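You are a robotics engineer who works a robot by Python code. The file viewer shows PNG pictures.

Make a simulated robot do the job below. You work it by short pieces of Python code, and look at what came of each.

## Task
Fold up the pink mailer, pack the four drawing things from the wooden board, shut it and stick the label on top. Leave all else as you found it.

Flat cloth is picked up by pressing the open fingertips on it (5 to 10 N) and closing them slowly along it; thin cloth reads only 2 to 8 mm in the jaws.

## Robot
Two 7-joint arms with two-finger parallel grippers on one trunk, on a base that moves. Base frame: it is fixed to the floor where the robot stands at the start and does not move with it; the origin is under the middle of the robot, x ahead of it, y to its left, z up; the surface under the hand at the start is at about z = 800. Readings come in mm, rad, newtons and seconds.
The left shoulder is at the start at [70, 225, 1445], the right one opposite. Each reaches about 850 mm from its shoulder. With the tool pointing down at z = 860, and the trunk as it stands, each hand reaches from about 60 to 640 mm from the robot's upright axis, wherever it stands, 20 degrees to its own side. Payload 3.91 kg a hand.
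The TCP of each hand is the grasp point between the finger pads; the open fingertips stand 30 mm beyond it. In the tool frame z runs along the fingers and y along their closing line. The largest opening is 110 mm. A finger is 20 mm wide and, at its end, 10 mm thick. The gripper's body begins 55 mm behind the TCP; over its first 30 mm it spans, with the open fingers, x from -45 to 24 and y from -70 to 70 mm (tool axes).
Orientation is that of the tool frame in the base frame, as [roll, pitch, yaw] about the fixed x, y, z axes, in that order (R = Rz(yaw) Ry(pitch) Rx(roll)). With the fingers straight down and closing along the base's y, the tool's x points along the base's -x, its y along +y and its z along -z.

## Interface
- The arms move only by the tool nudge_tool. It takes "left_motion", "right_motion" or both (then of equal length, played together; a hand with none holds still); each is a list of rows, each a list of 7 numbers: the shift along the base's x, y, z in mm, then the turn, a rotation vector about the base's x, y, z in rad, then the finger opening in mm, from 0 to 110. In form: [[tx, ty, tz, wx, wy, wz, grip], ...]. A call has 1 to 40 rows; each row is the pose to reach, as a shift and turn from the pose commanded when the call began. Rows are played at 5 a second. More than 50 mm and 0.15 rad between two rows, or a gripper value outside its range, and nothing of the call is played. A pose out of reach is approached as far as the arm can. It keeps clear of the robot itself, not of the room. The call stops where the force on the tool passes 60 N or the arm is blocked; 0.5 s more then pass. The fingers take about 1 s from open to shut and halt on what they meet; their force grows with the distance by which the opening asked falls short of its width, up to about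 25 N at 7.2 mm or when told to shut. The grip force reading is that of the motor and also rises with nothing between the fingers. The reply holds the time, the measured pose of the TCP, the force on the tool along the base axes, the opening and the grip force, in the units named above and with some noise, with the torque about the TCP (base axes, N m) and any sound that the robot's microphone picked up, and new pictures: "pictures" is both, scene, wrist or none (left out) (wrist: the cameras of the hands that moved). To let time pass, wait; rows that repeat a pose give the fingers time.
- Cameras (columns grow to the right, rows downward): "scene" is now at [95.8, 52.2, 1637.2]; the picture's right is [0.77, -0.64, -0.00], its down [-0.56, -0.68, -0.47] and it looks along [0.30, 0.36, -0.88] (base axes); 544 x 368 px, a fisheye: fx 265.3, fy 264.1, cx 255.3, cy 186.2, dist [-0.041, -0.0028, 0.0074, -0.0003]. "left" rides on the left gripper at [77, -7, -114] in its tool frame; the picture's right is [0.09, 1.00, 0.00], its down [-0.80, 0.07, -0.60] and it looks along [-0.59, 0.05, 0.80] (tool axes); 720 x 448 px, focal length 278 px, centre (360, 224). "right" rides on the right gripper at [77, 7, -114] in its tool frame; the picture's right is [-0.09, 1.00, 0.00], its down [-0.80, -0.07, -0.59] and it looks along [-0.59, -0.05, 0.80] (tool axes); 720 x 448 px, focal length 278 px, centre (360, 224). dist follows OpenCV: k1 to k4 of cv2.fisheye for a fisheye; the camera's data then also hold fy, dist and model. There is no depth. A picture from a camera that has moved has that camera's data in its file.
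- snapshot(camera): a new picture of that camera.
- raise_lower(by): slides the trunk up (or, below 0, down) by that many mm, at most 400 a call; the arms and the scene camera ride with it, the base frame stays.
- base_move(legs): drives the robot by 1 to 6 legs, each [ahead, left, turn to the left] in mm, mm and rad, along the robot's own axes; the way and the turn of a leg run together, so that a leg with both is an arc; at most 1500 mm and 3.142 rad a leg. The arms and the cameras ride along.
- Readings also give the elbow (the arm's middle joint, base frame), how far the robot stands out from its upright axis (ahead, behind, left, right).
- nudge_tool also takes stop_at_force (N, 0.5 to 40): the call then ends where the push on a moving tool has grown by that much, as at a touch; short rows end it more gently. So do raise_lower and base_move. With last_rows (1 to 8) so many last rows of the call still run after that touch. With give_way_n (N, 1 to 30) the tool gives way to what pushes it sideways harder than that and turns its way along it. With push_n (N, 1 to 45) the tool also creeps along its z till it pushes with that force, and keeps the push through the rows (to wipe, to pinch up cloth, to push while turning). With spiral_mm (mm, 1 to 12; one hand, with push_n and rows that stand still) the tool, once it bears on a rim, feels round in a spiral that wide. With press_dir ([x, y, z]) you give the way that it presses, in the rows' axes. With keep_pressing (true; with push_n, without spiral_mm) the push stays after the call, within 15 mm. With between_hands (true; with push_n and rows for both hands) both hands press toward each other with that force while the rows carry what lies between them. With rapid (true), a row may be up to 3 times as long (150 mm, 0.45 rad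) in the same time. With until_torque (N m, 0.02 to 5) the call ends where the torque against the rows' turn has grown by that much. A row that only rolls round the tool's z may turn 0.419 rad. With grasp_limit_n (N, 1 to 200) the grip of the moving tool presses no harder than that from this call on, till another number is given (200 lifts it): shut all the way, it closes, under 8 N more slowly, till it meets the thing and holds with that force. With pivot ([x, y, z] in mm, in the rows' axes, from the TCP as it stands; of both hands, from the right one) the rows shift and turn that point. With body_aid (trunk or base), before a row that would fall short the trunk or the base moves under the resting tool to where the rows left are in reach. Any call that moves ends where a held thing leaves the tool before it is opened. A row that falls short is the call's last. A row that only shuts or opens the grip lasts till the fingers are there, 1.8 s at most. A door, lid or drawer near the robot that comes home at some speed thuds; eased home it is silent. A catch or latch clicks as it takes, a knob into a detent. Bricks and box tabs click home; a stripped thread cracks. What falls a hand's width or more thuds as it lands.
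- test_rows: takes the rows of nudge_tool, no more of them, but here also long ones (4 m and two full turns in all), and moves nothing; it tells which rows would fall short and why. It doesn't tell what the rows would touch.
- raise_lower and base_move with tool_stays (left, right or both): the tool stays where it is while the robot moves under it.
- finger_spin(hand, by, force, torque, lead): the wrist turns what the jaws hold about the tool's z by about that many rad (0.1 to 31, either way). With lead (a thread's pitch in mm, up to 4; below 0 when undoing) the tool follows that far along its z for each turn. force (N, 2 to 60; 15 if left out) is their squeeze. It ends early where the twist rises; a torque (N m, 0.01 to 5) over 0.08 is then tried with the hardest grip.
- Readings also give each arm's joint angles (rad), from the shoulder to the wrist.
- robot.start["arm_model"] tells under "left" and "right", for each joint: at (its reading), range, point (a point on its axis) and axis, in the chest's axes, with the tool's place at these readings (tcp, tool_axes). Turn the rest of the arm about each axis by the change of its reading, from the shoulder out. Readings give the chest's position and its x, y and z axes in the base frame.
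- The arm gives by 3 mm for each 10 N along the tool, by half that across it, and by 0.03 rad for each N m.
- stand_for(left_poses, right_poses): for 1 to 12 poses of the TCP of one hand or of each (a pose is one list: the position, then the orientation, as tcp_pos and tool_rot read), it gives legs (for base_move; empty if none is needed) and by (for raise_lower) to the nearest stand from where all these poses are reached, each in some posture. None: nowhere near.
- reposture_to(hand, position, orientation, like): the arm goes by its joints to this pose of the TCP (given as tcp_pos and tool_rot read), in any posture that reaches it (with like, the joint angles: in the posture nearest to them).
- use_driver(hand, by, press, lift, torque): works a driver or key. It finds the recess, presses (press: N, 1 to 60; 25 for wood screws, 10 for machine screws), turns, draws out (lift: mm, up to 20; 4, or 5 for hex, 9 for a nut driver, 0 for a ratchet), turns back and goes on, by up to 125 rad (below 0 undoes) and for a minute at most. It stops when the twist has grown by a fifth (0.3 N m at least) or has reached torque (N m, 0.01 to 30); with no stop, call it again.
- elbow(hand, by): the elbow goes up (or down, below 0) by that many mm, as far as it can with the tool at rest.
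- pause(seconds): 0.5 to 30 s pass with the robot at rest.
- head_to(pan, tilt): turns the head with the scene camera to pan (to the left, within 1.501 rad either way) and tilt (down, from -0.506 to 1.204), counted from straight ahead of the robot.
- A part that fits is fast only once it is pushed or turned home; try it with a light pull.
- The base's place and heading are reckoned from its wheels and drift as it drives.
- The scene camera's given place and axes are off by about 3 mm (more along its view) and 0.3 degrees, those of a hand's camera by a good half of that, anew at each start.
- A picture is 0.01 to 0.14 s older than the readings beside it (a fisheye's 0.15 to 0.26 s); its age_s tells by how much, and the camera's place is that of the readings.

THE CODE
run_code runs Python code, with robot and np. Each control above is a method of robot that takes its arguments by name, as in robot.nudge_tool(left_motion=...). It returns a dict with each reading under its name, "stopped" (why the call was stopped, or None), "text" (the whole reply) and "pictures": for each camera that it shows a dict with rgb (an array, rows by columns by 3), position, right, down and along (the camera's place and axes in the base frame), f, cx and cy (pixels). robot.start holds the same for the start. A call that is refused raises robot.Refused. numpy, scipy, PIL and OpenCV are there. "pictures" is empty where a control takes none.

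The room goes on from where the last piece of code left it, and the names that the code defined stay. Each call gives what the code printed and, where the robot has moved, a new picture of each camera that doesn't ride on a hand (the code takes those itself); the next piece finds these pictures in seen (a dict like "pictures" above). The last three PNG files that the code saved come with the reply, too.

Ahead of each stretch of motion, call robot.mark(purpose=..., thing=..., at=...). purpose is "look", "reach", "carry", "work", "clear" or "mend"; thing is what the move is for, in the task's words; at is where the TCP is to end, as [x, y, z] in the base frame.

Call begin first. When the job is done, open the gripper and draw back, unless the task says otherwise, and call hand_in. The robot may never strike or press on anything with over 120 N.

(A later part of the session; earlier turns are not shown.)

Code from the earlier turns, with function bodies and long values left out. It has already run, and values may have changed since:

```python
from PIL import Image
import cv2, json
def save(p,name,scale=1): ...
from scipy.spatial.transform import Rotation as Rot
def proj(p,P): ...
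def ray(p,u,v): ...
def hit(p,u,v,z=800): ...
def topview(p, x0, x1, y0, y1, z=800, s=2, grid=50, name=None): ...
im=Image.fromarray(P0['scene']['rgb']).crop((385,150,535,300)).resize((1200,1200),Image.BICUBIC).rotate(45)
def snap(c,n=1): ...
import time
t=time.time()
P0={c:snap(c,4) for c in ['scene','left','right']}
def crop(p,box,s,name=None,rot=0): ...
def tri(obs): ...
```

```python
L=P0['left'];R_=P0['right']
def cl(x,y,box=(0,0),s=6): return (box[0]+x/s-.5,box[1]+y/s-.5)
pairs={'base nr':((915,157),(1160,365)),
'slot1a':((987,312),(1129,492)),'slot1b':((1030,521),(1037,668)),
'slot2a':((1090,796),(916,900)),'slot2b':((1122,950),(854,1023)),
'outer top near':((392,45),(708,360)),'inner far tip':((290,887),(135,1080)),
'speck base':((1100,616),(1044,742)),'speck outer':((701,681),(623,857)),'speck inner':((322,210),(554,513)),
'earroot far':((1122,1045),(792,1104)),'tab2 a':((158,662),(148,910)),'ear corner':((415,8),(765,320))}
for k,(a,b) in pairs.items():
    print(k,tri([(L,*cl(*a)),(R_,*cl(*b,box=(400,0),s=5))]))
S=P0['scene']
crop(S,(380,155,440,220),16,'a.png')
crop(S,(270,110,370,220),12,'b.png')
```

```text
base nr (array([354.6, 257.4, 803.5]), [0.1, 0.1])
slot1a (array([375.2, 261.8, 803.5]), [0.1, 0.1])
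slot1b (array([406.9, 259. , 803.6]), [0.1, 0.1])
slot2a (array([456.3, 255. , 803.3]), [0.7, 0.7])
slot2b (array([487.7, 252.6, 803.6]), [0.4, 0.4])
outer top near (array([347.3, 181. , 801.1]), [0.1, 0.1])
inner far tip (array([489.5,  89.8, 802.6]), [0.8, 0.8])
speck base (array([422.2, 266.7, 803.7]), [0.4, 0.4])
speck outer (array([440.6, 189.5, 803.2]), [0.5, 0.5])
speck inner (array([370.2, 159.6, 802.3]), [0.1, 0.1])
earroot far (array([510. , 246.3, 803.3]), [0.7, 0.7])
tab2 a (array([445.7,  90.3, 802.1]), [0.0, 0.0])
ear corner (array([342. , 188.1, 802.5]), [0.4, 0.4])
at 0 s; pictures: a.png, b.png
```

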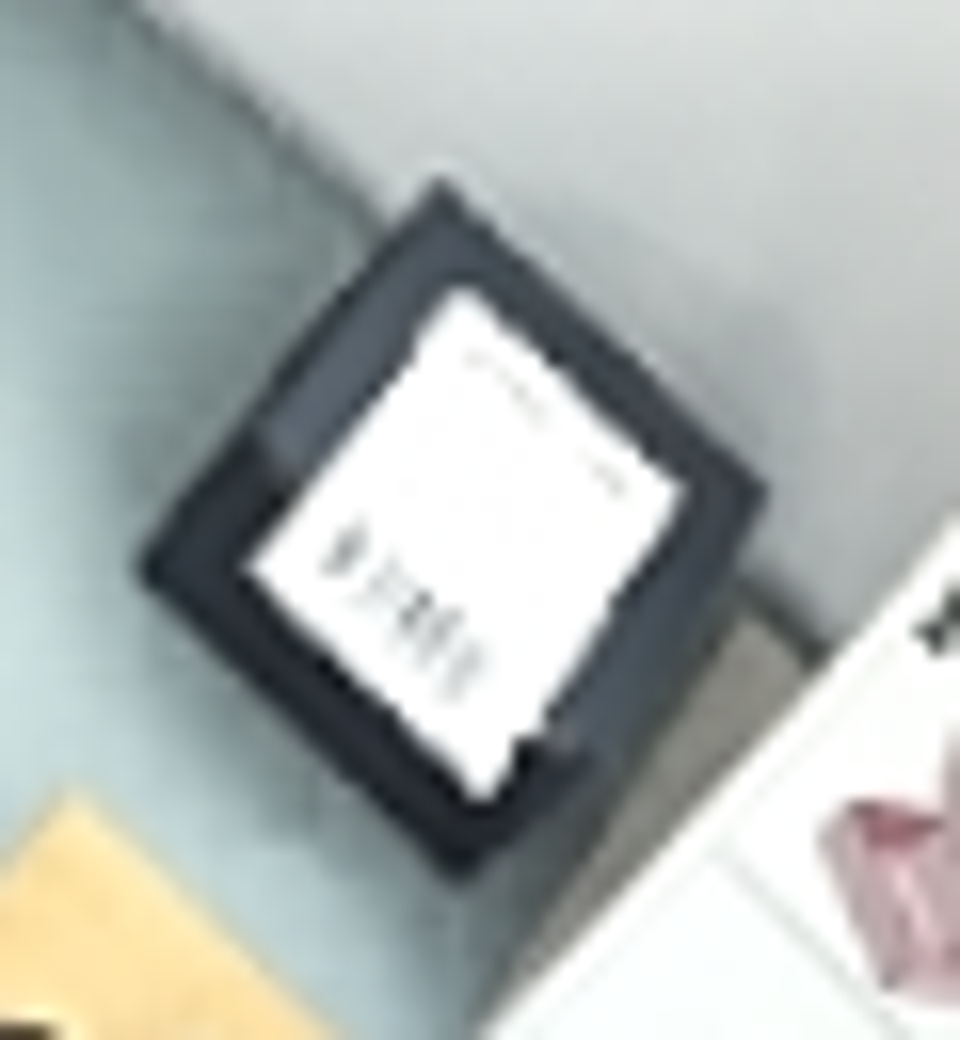

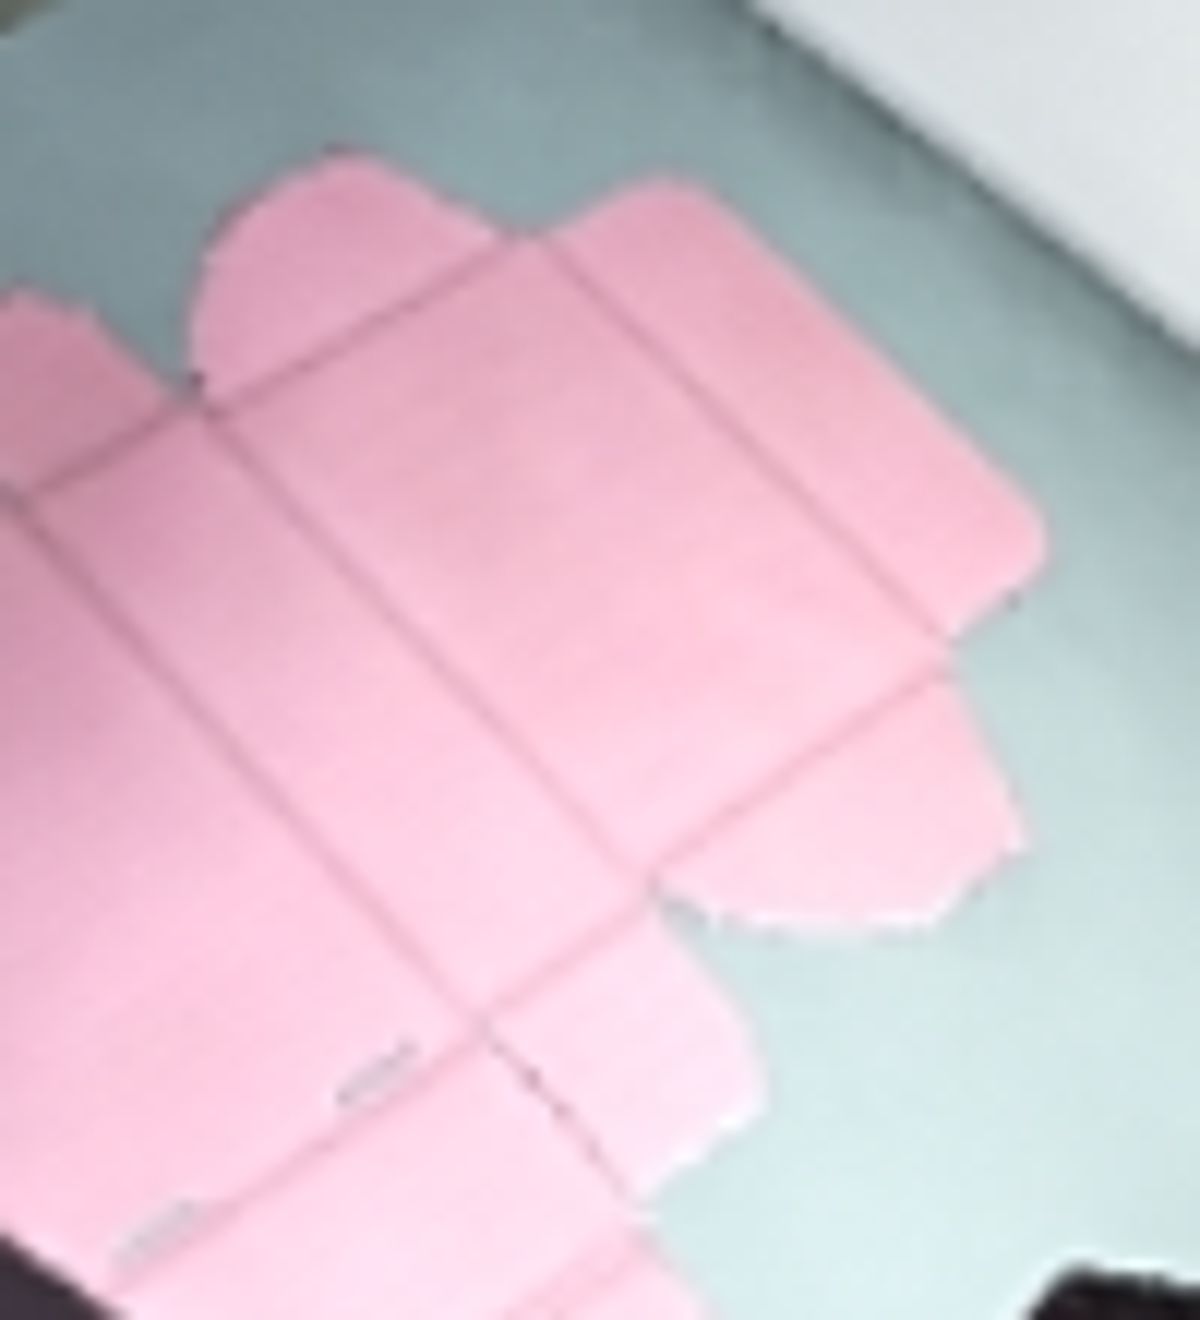

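```python
zt=803.3
def H(p,x,y,box,s,z=zt): return hit(p,*cl(x,y,box,s),z)
c_nr=H(L,915,157,(0,0),6);c_fr=H(L,1108,1030,(0,0),6)
c_nl=H(L,273,362,(340,0),5);c_fl=H(L,142,995,(340,0),5)
print(c_nr,c_fr,c_nl,c_fl)
C=(c_nr+c_fr+c_nl+c_fl)/4
ev=(c_nl+c_fl-c_nr-c_fr);ev/=np.linalg.norm(ev);eu=np.array([ev[1],-ev[0],0]);print(C,eu,ev,np.degrees(np.arctan2(eu[1],eu[0])))
def uv(P): return np.array([(P-C)@eu,(P-C)@ev]).round(1)
for n,pt in dict(nr=c_nr,fr=c_fr,nl=c_nl,fl=c_fl).items(): print(n,uv(pt))
for n,a in dict(outer_near=(625,427),outer_far=(412,1037),sp1=(622,450),sp2=(645,453),inner_near=(958,527),tab_a=(930,608),tab_b=(878,722),slot1a=(225,466),slot1b=(195,613),slot2a=(152,817),slot2b=(131,927),ear_a=(612,388),ear_b=(711,98),ear_root=(268,350),bear_root=(130,1000),bear_a=(378,1050),bear_b=(335,1190),bear_c=(245,1210),btop=(90,1198),flaproot=(57,1205),inner_far=(430,1030)).items():
    print(n,uv(H(L,*a,(340,0),5)))
for n,a in dict(outer_near=(392,45),sp1=(398,75),sp2=(365,80),inner_far=(290,887),tab2=(158,662),tab2b=(232,800),sp1f=(712,960),sp2f=(688,957),outer_far=(727,985)).items():
    print('R',n,uv(H(L,*a,(0,0),6)))
for n,a in dict(lidl0=(210,412),lidr0=(648,880),lidl1=(528,235),lidr1=(950,655),tuckl=(680,172),tuckr=(1050,530),flapr1=(1025,843),flapr2=(930,922),flapl1=(345,150),br=(478,1025),bl=(20,500)).items():
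    print('S',n,uv(H(S,*a,(270,110),12)))
# label
print(tri([(L,*cl(522,455,(0,270),9)),(S,*cl(245,565,(380,155),16))]),tri([(L,*cl(42,448,(0,270),9)),(S,*cl(485,805,(380,155),16))]),tri([(L,*cl(462,812,(0,270),9)),(S,*cl(688,490,(380,155),16))]))
print('disp',tri([(L,*cl(440,228,(0,270),9)),(S,*cl(460,885,(380,155),16))]),tri([(L,*cl(440,860,(0,270),9)),(S,*cl(768,490,(380,155),16))]))
```

```text
[354.70263571 257.21552165 803.3       ] [505.89941128 244.69796861 803.3       ] [372.84421567 490.69664908 803.3       ] [525.4574212  479.78439656 803.3       ]
[439.72592097 368.09863397 803.3       ] [ 0.99677896 -0.08019795  0.        ] [0.08019795 0.99677896 0.        ] -4.599944055719022
nr [ -75.9 -117.3]
fr [  75.9 -117.7]
nl [-76.5 116.8]
fl [ 76.5 118.2]
outer_near [-77.1 192.7]
outer_far [ 77.3 193.9]
sp1 [-72.8 193.7]
sp2 [-73.1 198.8]
inner_near [-70.5 272.1]
tab_a [-53.4 275. ]
tab_b [-26.9 276.5]
slot1a [-55.6 111.4]
slot1b [-24.5 111.5]
slot2a [ 25.7 111.2]
slot2b [ 56.7 111.6]
ear_a [-83.6 187.2]
ear_b [-132.6  186.9]
ear_root [-78.4 115.3]
bear_root [ 78.6 115.3]
bear_a [ 83.  185.9]
bear_b [133.4 187.4]
bear_c [145.5 162.7]
btop [148.7 115.9]
flaproot [153.1 106.5]
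inner_far [ 74.3 198.1]
R outer_near [ -77.2 -192. ]
R sp1 [ -73.4 -192.8]
R sp2 [ -71.9 -198.1]
R inner_far [  70.6 -272.1]
R tab2 [  27.7 -275.1]
R tab2b [  53.4 -274.6]
R sp1f [  73.1 -194.4]
R sp2f [  73.2 -199.1]
R outer_far [  78.4 -193.3]
S lidl0 [152.3 108.5]
S lidr0 [ 152.7 -108.9]
S lidl1 [296.8 107.3]
S lidr1 [ 297.  -106.3]
S tuckl [366.4  99.2]
S tuckr [366.4 -91.2]
S flapr1 [ 266.6 -172. ]
S flapr2 [ 218.8 -173.4]
S flapl1 [268.1 173.9]
S br [  76.1 -115.5]
S bl [ 78.5 115.3]
(array([733.9,  33.1, 875.8]), [0.4, 0.4]) (array([738.6, -47.2, 873.9]), [1.6, 1.6]) (array([855.7, -42.2, 875.8]), [0.0, 0.0])
disp (array([773.3, -64.3, 802.3]), [0.5, 0.5]) (array([878.2, -59.7, 874.5]), [0.1, 0.1])
at 0 s; pictures: none, as the robot has not moved
```

```python
st=robot.start
def Rof(rpy): return Rot.from_euler('xyz',rpy).as_matrix()
def planeview(p,O,ex,ey,w,h,s=6,grid=10,name=None):
    # picture right = ex (range w), picture down = ey (range h)
    a=w[0]+(np.arange(int((w[1]-w[0])*s))+.5)/s;b=h[0]+(np.arange(int((h[1]-h[0])*s))+.5)/s
    A,B=np.meshgrid(a,b)
    P=O+A[...,None]*ex+B[...,None]*ey
    q=np.nan_to_num(proj(p,P),nan=-10).astype(np.float32)
    im=np.ascontiguousarray(cv2.remap(p['rgb'],q[...,0],q[...,1],cv2.INTER_CUBIC))
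    if grid:
        ov=im.copy()
        for x in range(int(np.ceil(w[0]/grid))*grid,int(w[1])+1,grid):
            c=int((x-w[0])*s);cv2.line(ov,(c,0),(c,im.shape[0]),(0,255,255),1)
        for y in range(int(np.ceil(h[0]/grid))*grid,int(h[1])+1,grid):
            r=int((y-h[0])*s);cv2.line(ov,(0,r),(im.shape[1],r),(0,255,255),1)
        im=cv2.addWeighted(im,.7,ov,.3,0)
        for x in range(int(np.ceil(w[0]/grid))*grid,int(w[1])+1,grid):
            cv2.putText(im,str(x),(int((x-w[0])*s)+2,12),0,.4,(255,0,0),1)
        for y in range(int(np.ceil(h[0]/grid))*grid,int(h[1])+1,grid):
            cv2.putText(im,str(y),(2,int((y-h[0])*s)-2),0,.4,(255,0,0),1)
    if name: Image.fromarray(im).save(name)
    return im
Rt=Rof(st['right_tool_rot']);T=np.array(st['right_tcp_pos'])
planeview(R_,T+10*Rt[:,0],Rt[:,1],Rt[:,2],(-90,90),(-70,40),s=8,name='a.png')
planeview(R_,T+55*Rt[:,1],Rt[:,0],Rt[:,2],(-30,30),(-70,40),s=8,name='b.png')
crop(S,(195,60,300,175),10,'c.png')
AM=st['arm_model']
def fk(side,q,chest=np.array([3,2.7,1445.2]),full=False):
    m=AM[side];Rm=np.eye(3);t=np.zeros(3);pts=[];axs=[]
    for i in range(7):
        a=np.array(m['axis'][i]);a=a/np.linalg.norm(a);p=np.array(m['point'][i])
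        pts.append(Rm@p+t+chest);axs.append(Rm@a)
        Ri=Rot.from_rotvec(a*(q[i]-m['at'][i])).as_matrix()
        t=t+Rm@(p-Ri@p);Rm=Rm@Ri
    P=Rm@np.array(m['tcp'])+t+chest;Rr=Rm@np.array(m['tool_axes']).T
    return (P,Rr,np.array(pts),np.array(axs)) if full else (P,Rr)
print(fk('left',st['left_joint angles']))
print(fk('right',[0,0,0,np.pi/2,0,-np.pi/2,0],full=True))
```

```text
(array([ 406.53835775,  457.91529662, 1014.79464107]), array([[-9.99998340e-01, -8.81610199e-04,  4.77246448e-03],
       [-8.87225108e-04,  1.00000149e+00,  8.07090872e-04],
       [-4.77316969e-03,  8.02884129e-04, -1.00000062e+00]]))
(array([ 450.49480463, -223.65701946,  936.23796788]), array([[-1.00000558e+00, -1.02045530e-04,  2.70607444e-03],
       [-1.06615033e-04,  1.00000092e+00,  1.33057678e-03],
       [-2.70602381e-03,  1.33072321e-03, -1.00000650e+00]]), array([[  69.1       , -154.4       , 1445.3       ],
       [  69.09995636, -224.4       , 1445.20000048],
       [  69.33801109, -224.2693666 , 1355.25742844],
       [  89.89889919, -224.02043344, 1145.29453192],
       [ 374.92787785, -223.97362251, 1126.03630954],
       [ 449.9149076 , -223.90957946, 1126.23945694],
       [ 450.10998482, -223.8801474 , 1071.23890168]]), array([[ 0.00000000e+00, -9.99999020e-01, -1.39999863e-03],
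       [-9.99996402e-01, -3.05445422e-05, -2.68246569e-03],
       [ 2.68732204e-03,  1.35195562e-03, -9.99995475e-01],
       [ 8.52643463e-05, -9.99999068e-01, -1.36295148e-03],
       [ 2.66747919e-03,  1.40793277e-03, -9.99995451e-01],
       [ 6.60374179e-05, -9.99999034e-01, -1.38856082e-03],
       [ 2.70604454e-03,  1.33056208e-03, -9.99995453e-01]]))
at 0 s; pictures: a.png, b.png, c.png
```

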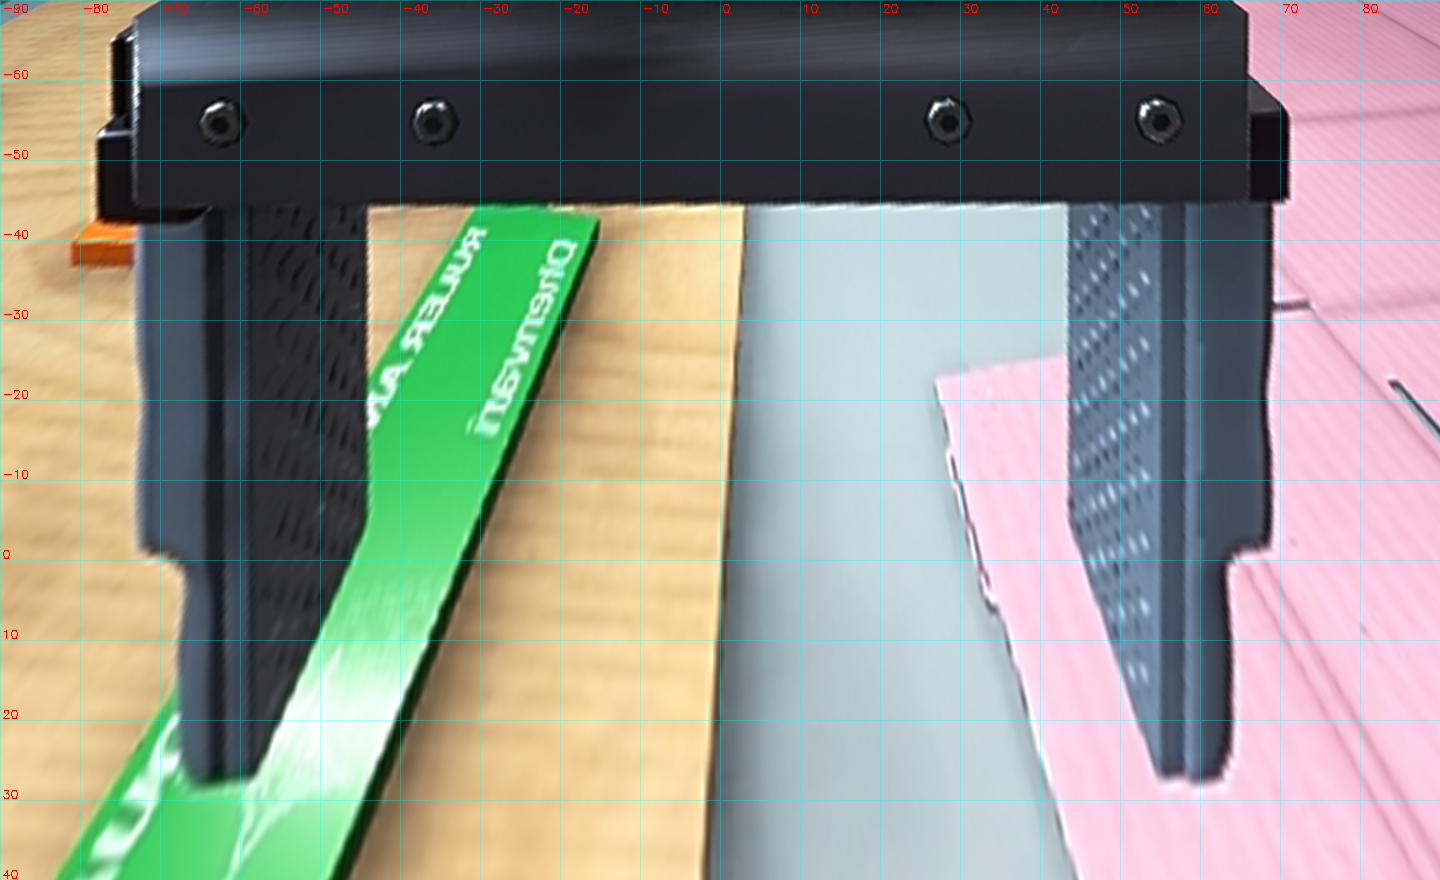

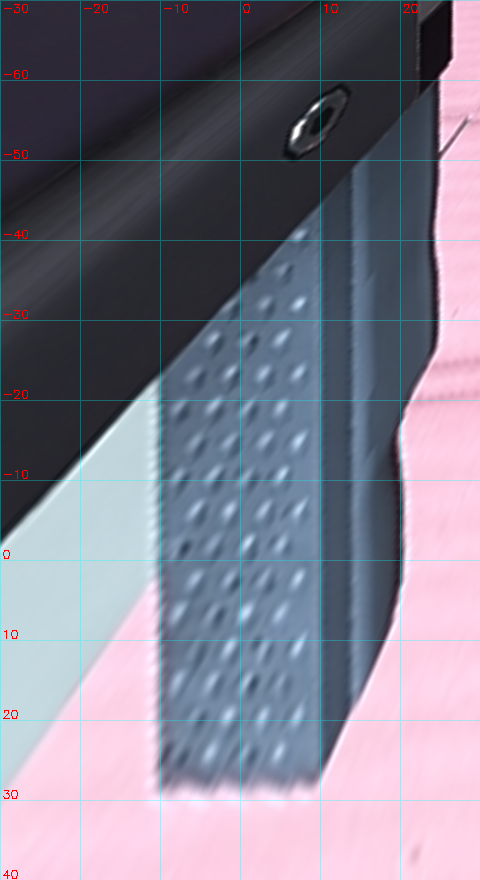

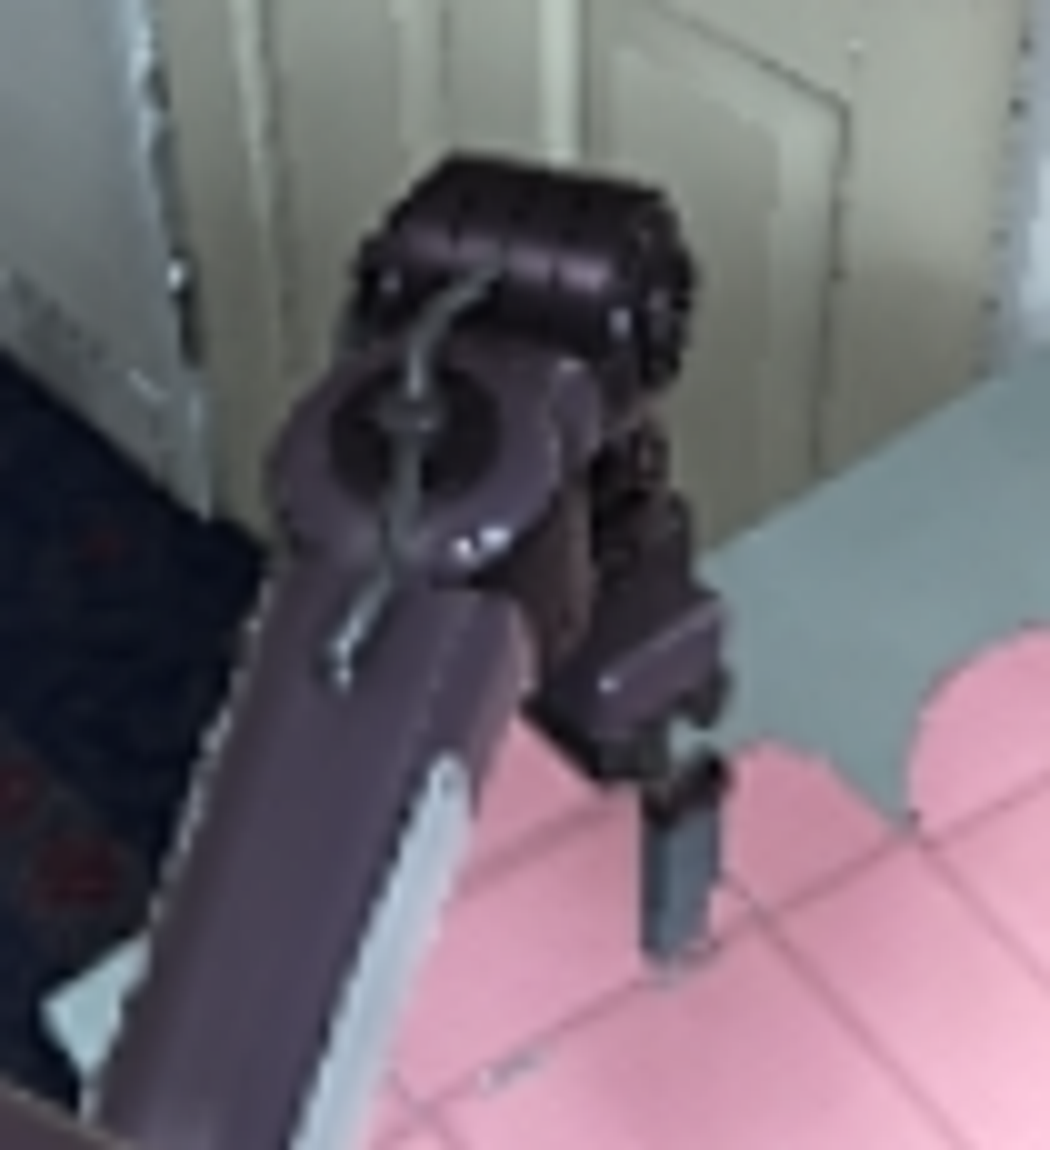

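```python
robot.mark(purpose='look',thing='pink mailer and the drawing things on the wooden board',at=list(st['right_tcp_pos']))
r=robot.head_to(pan=0.0,tilt=1.05)
print(r['text'])
S1=snap('scene',4)
save(S1,'a.png',3)
topview(S1,250,950,-520,700,z=803,s=1.3,name='b.png')
```

```text
time: 1.6
left_tcp_pos: [409.6, 458.2, 1011.3]
left_tool_rot: [-3.142, -0.002, 3.14]
left_contact_force: [0.5, -0.1, -1.0]
left_ft_torque: [0.03, 0.02, 0.0]
left_opening: 110.0
left_grasp_force: 0.0
left_joint angles: [0.093, 0.052, 0.618, 1.669, -0.049, -1.775, -0.571]
left_elbow: [114.5, 251.5, 1147.7]
right_tcp_pos: [374.3, 22.7, 957.4]
right_tool_rot: [-3.139, -0.002, -3.141]
right_contact_force: [0.1, 0.7, 0.1]
right_ft_torque: [0.01, 0.01, -0.01]
right_opening: 109.9
right_grasp_force: 0.1
right_joint angles: [0.024, -0.019, -0.681, 1.606, -0.007, -1.637, 0.688]
right_elbow: [93.0, -208.1, 1144.8]
trunk travel left (down, up): [-940.0, 0.0]
robot x, y, heading: [0.9, -2.6, 0.003]
stands out: [460.0, 265.0, 529.0, 288.0]
chest position: [3.0, 2.7, 1445.2]
chest axes: [[1.0, 0.0, -0.0027], [0.0, 1.0, -0.0014], [0.0027, 0.0014, 1.0]]
head pan, tilt: [-0.002, 1.051]
at 2 s; pictures: scene, a.png, b.png
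```

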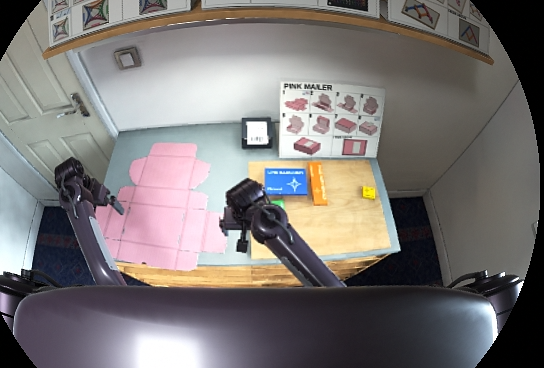

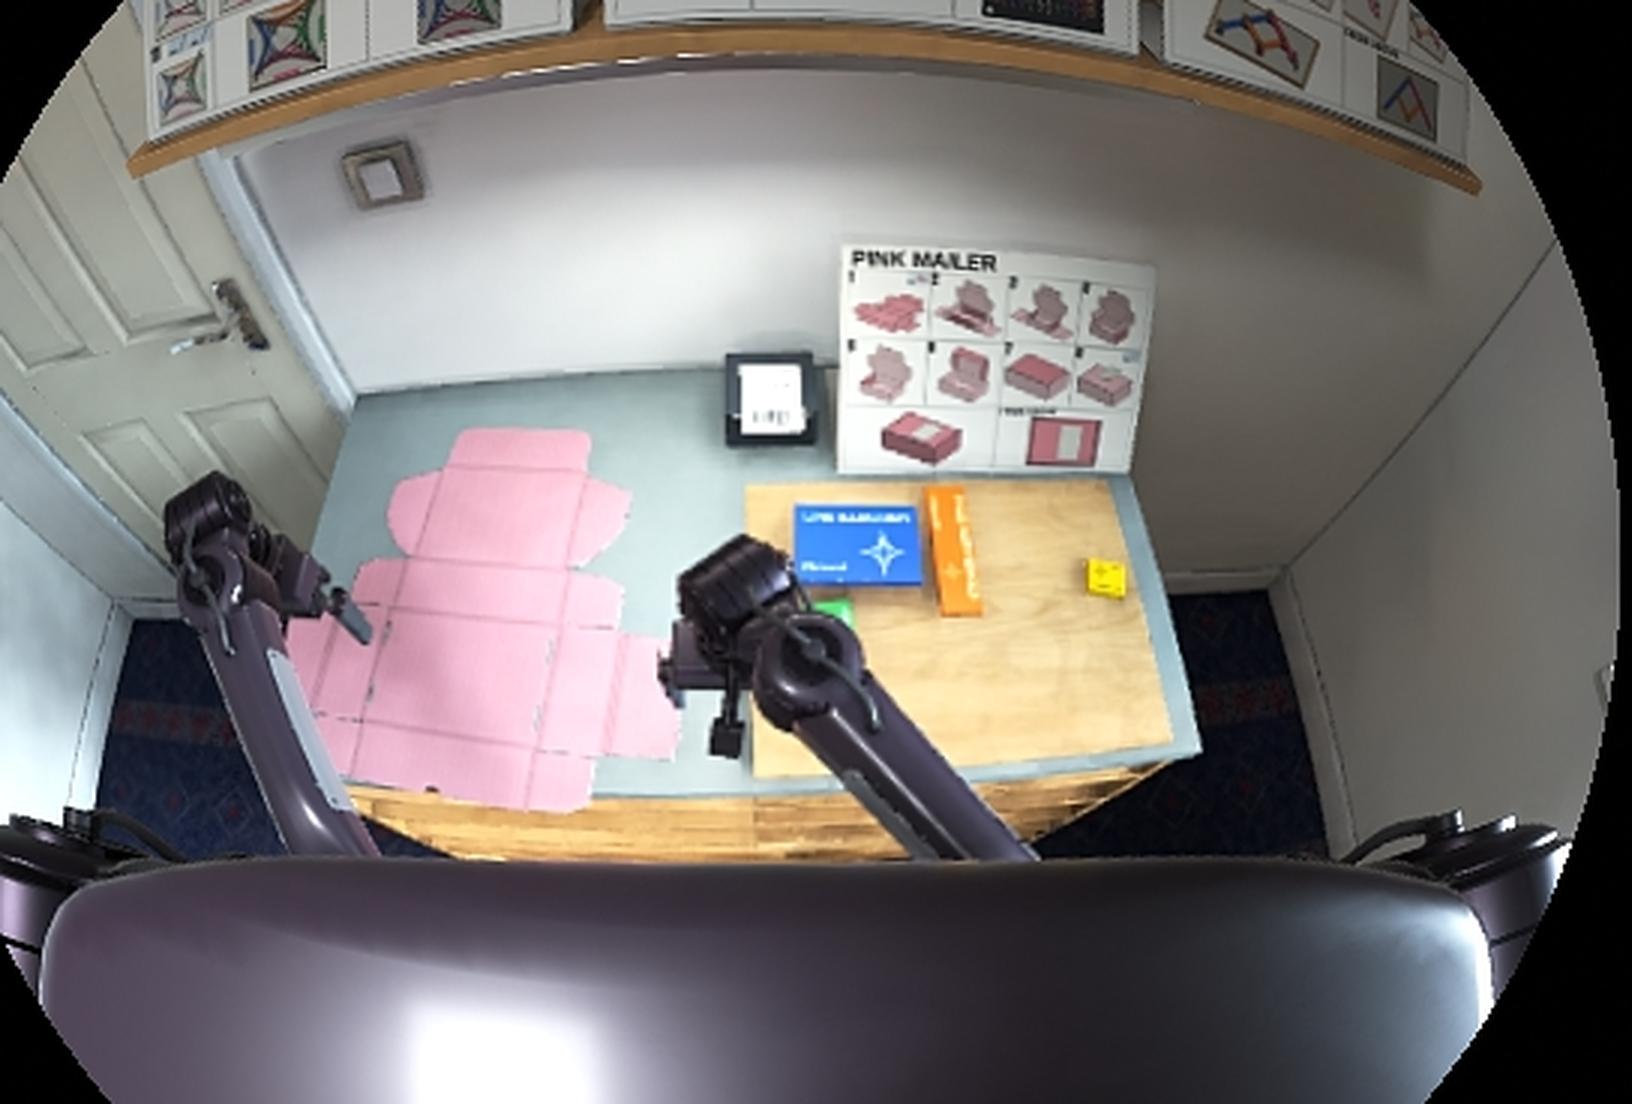

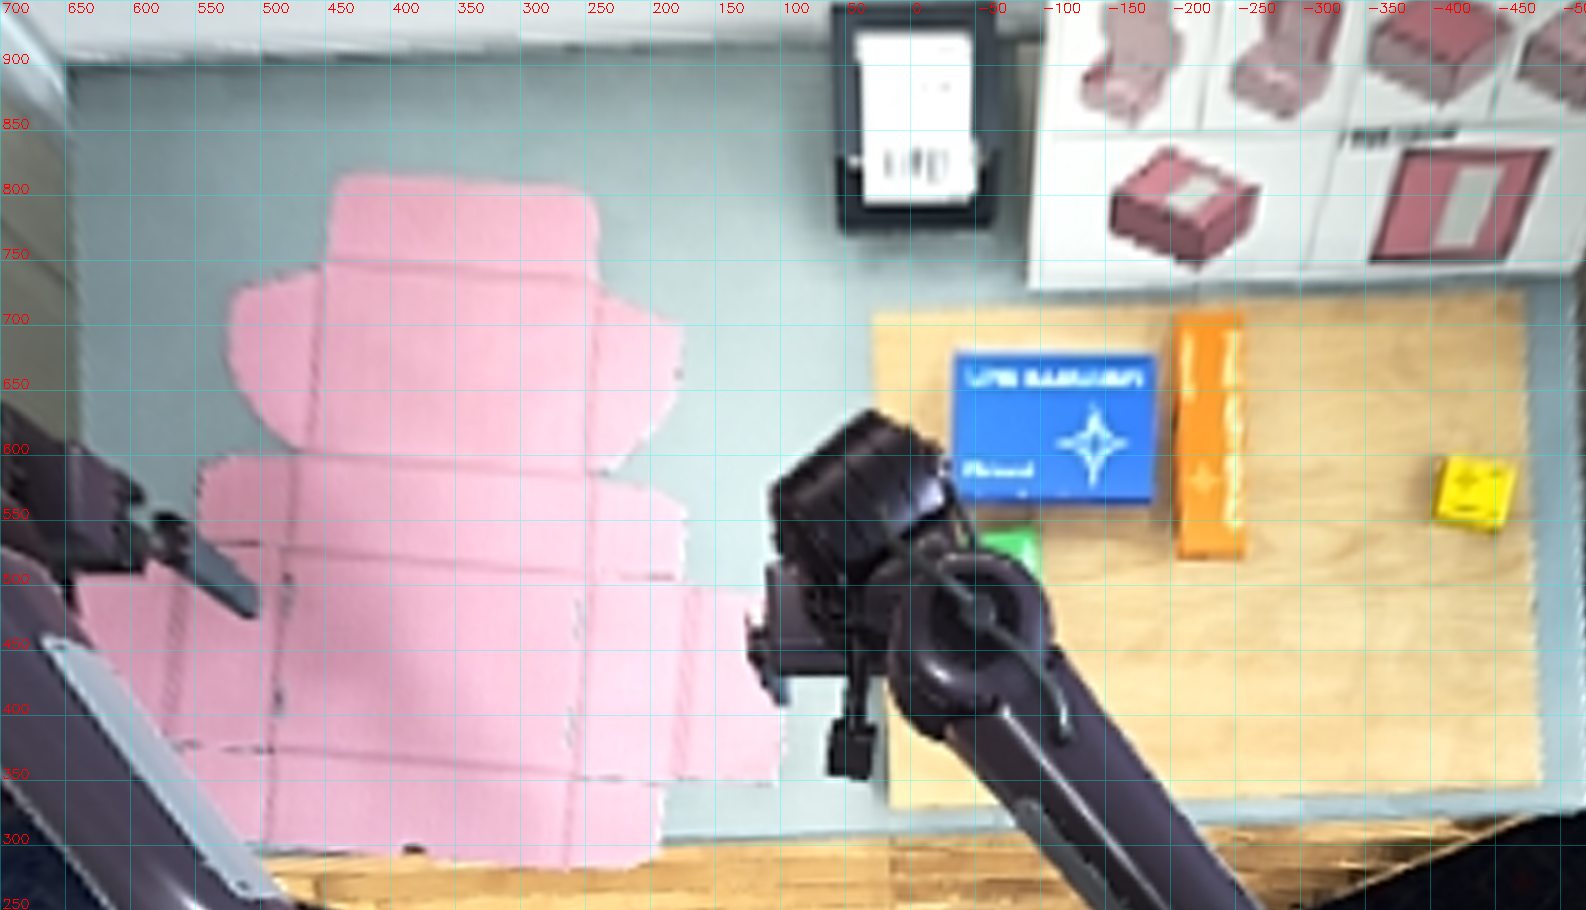

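```python
last=dict(r)
def show(r,keys=None):
    global last
    last.update({k:v for k,v in r.items() if k!='pictures'})
    print('t',r.get('time'),'stopped:',r.get('stopped'))
    for s in ['left','right']:
        if s+'_tcp_pos' in r:
            print(s,r[s+'_tcp_pos'],r[s+'_tool_rot'],'F',r[s+'_contact_force'],'T',r[s+'_ft_torque'],'open',r[s+'_opening'],r[s+'_grasp_force'],'q',r[s+'_joint angles'],'elb',r[s+'_elbow'])
    known=('time','left_','right_','trunk','robot x','stands','chest','head')
    for l in r['text'].split('\n'):
        if not l.startswith(known): print('  >',l)
robot.mark(purpose='reach',thing='pink mailer',at=[410,458,1011])
r=robot.base_move(legs=[[0,365,0]],tool_stays='both');show(r);print(r['robot x, y, heading'])
r=robot.raise_lower(by=-160,tool_stays='both');show(r);print(r['chest position'],r['stands out'])
P1={c:snap(c,2) for c in ['scene','left','right']}
topview(P1['left'],250,650,50,750,z=803.3,s=2,name='a.png')
save(P1['scene'],'b.png',3)
```

```text
t 3.0 stopped: None
left [409.9, 458.6, 1011.4] [-3.142, -0.002, 3.14] F [0.3, -0.3, -0.6] T [0.01, -0.01, -0.01] open 110.0 0.0 q [0.082, 0.044, 0.602, 1.684, -0.045, -1.777, -0.559] elb [111.8, 255.7, 1148.5]
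right [373.8, 22.7, 957.3] [-3.139, -0.002, -3.141] F [-0.4, -0.3, -0.1] T [0.01, 0.0, 0.0] open 109.9 0.1 q [0.01, -0.007, -0.665, 1.625, -0.01, -1.637, 0.675] elb [86.9, -202.9, 1145.4]
  > cut short: leg 1
[-0.6, 5.9, -0.002]
t 3.5 stopped: None
left [409.7, 457.9, 1011.4] [-3.142, -0.002, 3.14] F [-0.2, -0.2, -0.2] T [0.04, -0.02, 0.02] open 110.0 0.0 q [0.082, 0.044, 0.6, 1.686, -0.045, -1.777, -0.557] elb [111.8, 255.7, 1148.5]
right [373.7, 22.1, 957.3] [-3.139, -0.002, -3.141] F [0.8, 0.5, 0.2] T [-0.03, 0.01, -0.01] open 109.9 0.1 q [0.009, -0.007, -0.663, 1.625, -0.01, -1.637, 0.674] elb [86.9, -202.9, 1145.4]
  > left hand out of reach, approached as far as the arm can: row 1
[3.8, 10.5, 1443.5] [460.0, 265.0, 520.0, 288.0]
at 4 s; pictures: scene, a.png, b.png
```

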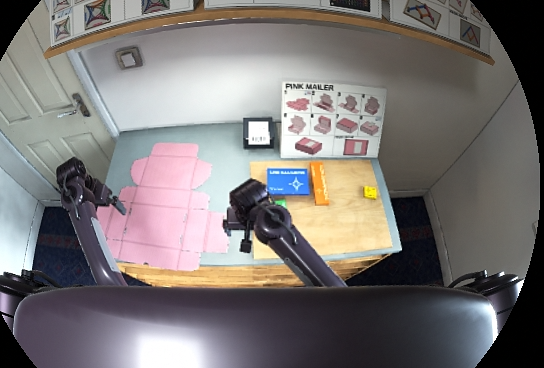

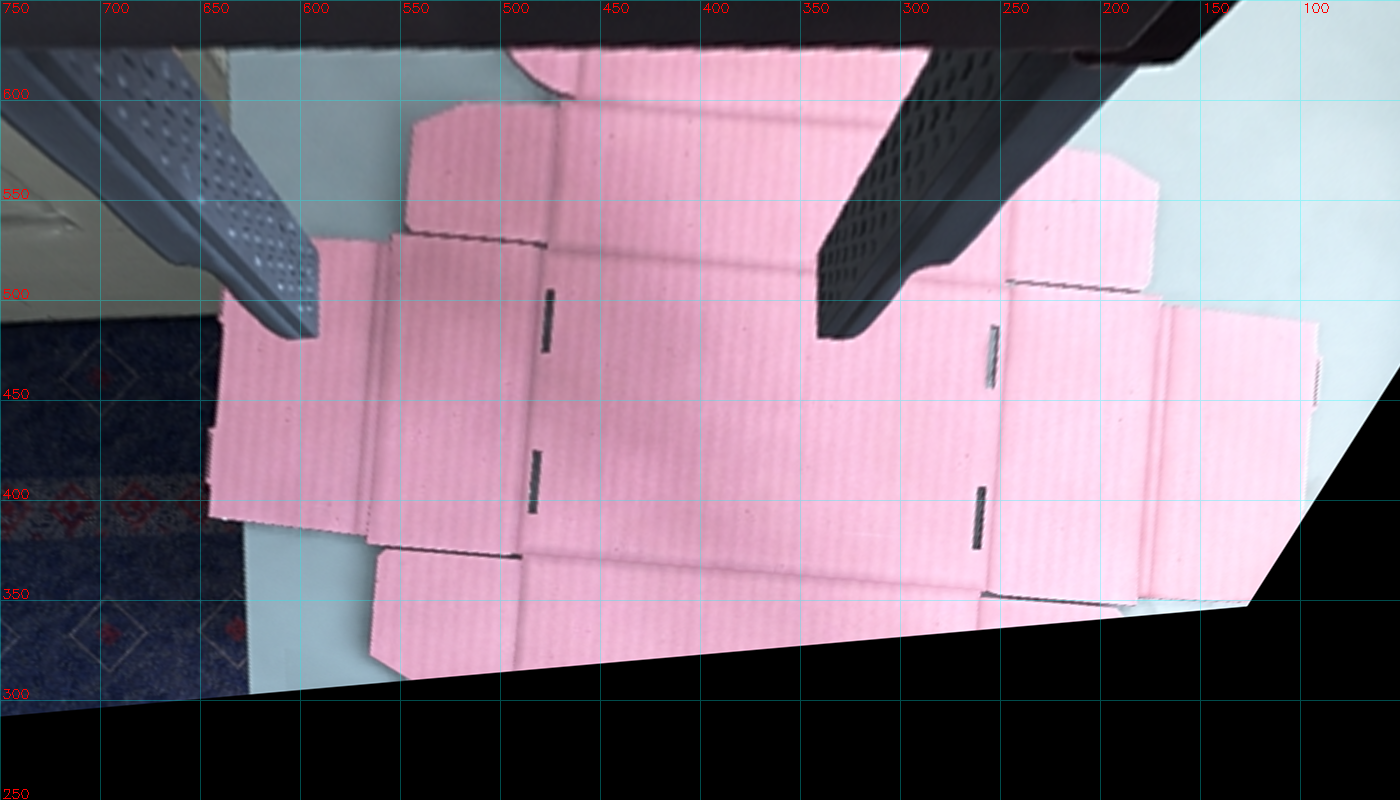

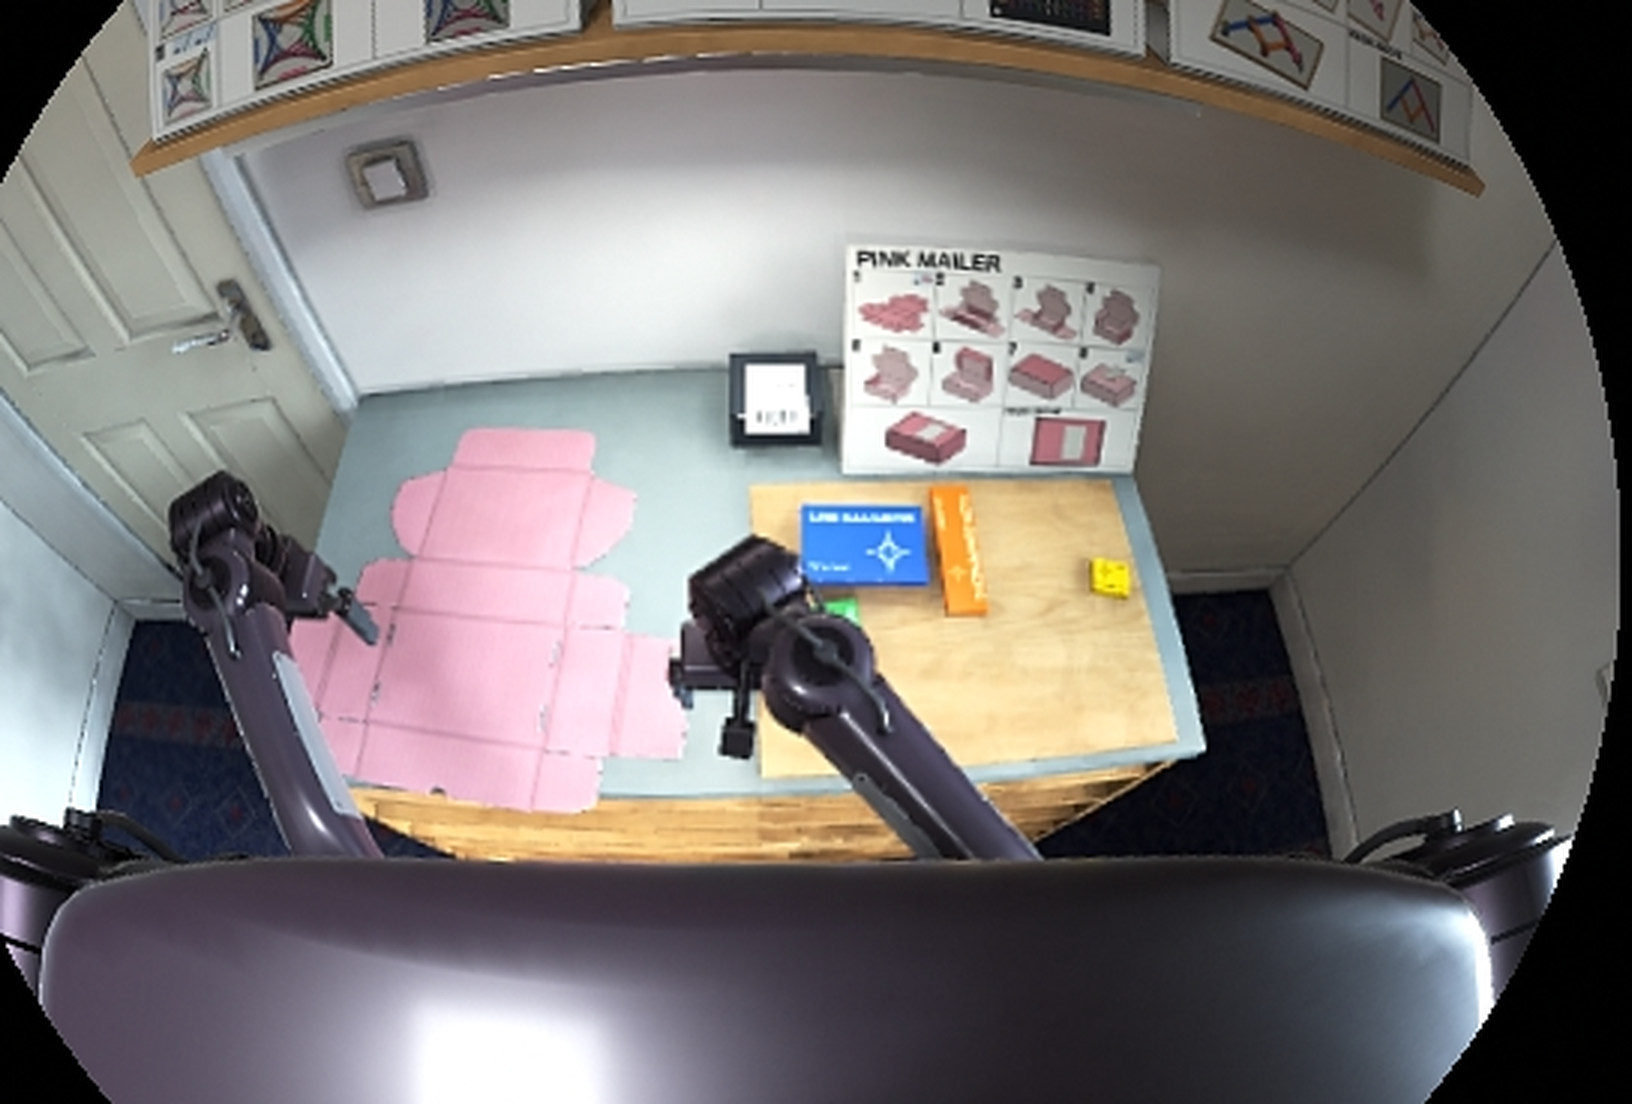

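```python
def tr(**k):
    try:
        r=robot.test_rows(**k);return r['text']
    except robot.Refused as e: return 'REFUSED '+str(e)
for row in ([0,0,10,0,0,0,110],[0,0,60,0,0,0,110],[0,0,160,0,0,0,110],[0,-20,0,0,0,0,110],[0,-365,0,0,0,0,110],[0,-365,-150,0,0,0,110],[-80,-420,-170,0,0,0,110]):
    print(row,tr(left_motion=[row]))
```

```text
[0, 0, 10, 0, 0, 0, 110] every row is in reach
[0, 0, 60, 0, 0, 0, 110] every row is in reach
[0, 0, 160, 0, 0, 0, 110] left hand would fall short: row 1 (row 1: the arm would meet the robot's body; short by 88.0 mm and 0.0 rad; another posture of the arm reaches the last pose; with body_aid the robot looks for a place from which the rows are in reach)
[0, -20, 0, 0, 0, 0, 110] every row is in reach
[0, -365, 0, 0, 0, 0, 110] left hand would fall short: row 1 (row 1: the arm would meet the robot's body; short by 260.0 mm and 0.0 rad; the last pose is in reach with the trunk moved by -200.0 mm; with body_aid the robot looks for a place from which the rows are in reach)
[0, -365, -150, 0, 0, 0, 110] left hand would fall short: row 1 (row 1: the arm would meet the other arm; short by 34.0 mm and 0.0 rad; the last pose is in reach with the trunk moved by -100.0 mm; with body_aid the robot looks for a place from which the rows are in reach)
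[-80, -420, -170, 0, 0, 0, 110] left hand would fall short: row 1 (row 1: the arm would meet the other arm; short by 96.0 mm and 0.0 rad; the last pose is in reach with the trunk moved by -400.0 mm; with body_aid the robot looks for a place from which the rows are in reach)
at 4 s; pictures: scene
```

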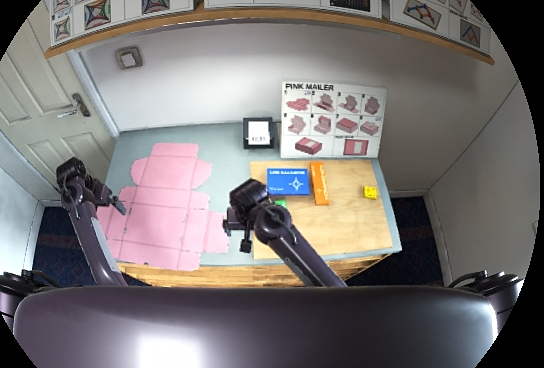

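```python
robot.mark(purpose='reach',thing='pink mailer',at=[410,818,1011])
r=robot.base_move(legs=[[0,360,0]]);show(r);print(r['robot x, y, heading'],r['chest position'],r['chest axes'])
P1={c:snap(c,2) for c in ['scene','right']}
topview(P1['right'],250,650,50,750,z=803.3,s=2,name='a.png')
save(P1['scene'],'b.png',3)
```

```text
t 6.3 stopped: None
left [407.9, 818.6, 1013.1] [3.141, -0.002, -3.132] F [-0.9, 0.6, 0.1] T [0.02, 0.0, 0.0] open 110.0 0.0 q [0.082, 0.044, 0.6, 1.686, -0.045, -1.778, -0.557] elb [111.1, 615.7, 1146.0]
right [376.1, 381.3, 958.5] [-3.141, -0.002, -3.133] F [0.4, -1.0, 0.7] T [0.06, -0.01, -0.02] open 109.9 0.1 q [0.007, -0.007, -0.661, 1.627, -0.01, -1.637, 0.674] elb [91.4, 158.4, 1144.7]
[3.4, 365.4, 0.008] [5.5, 365.5, 1444.9] [[1.0, 0.0083, -0.0026], [-0.0083, 1.0, 0.0003], [0.0026, -0.0003, 1.0]]
at 6 s; pictures: scene, a.png, b.png
```

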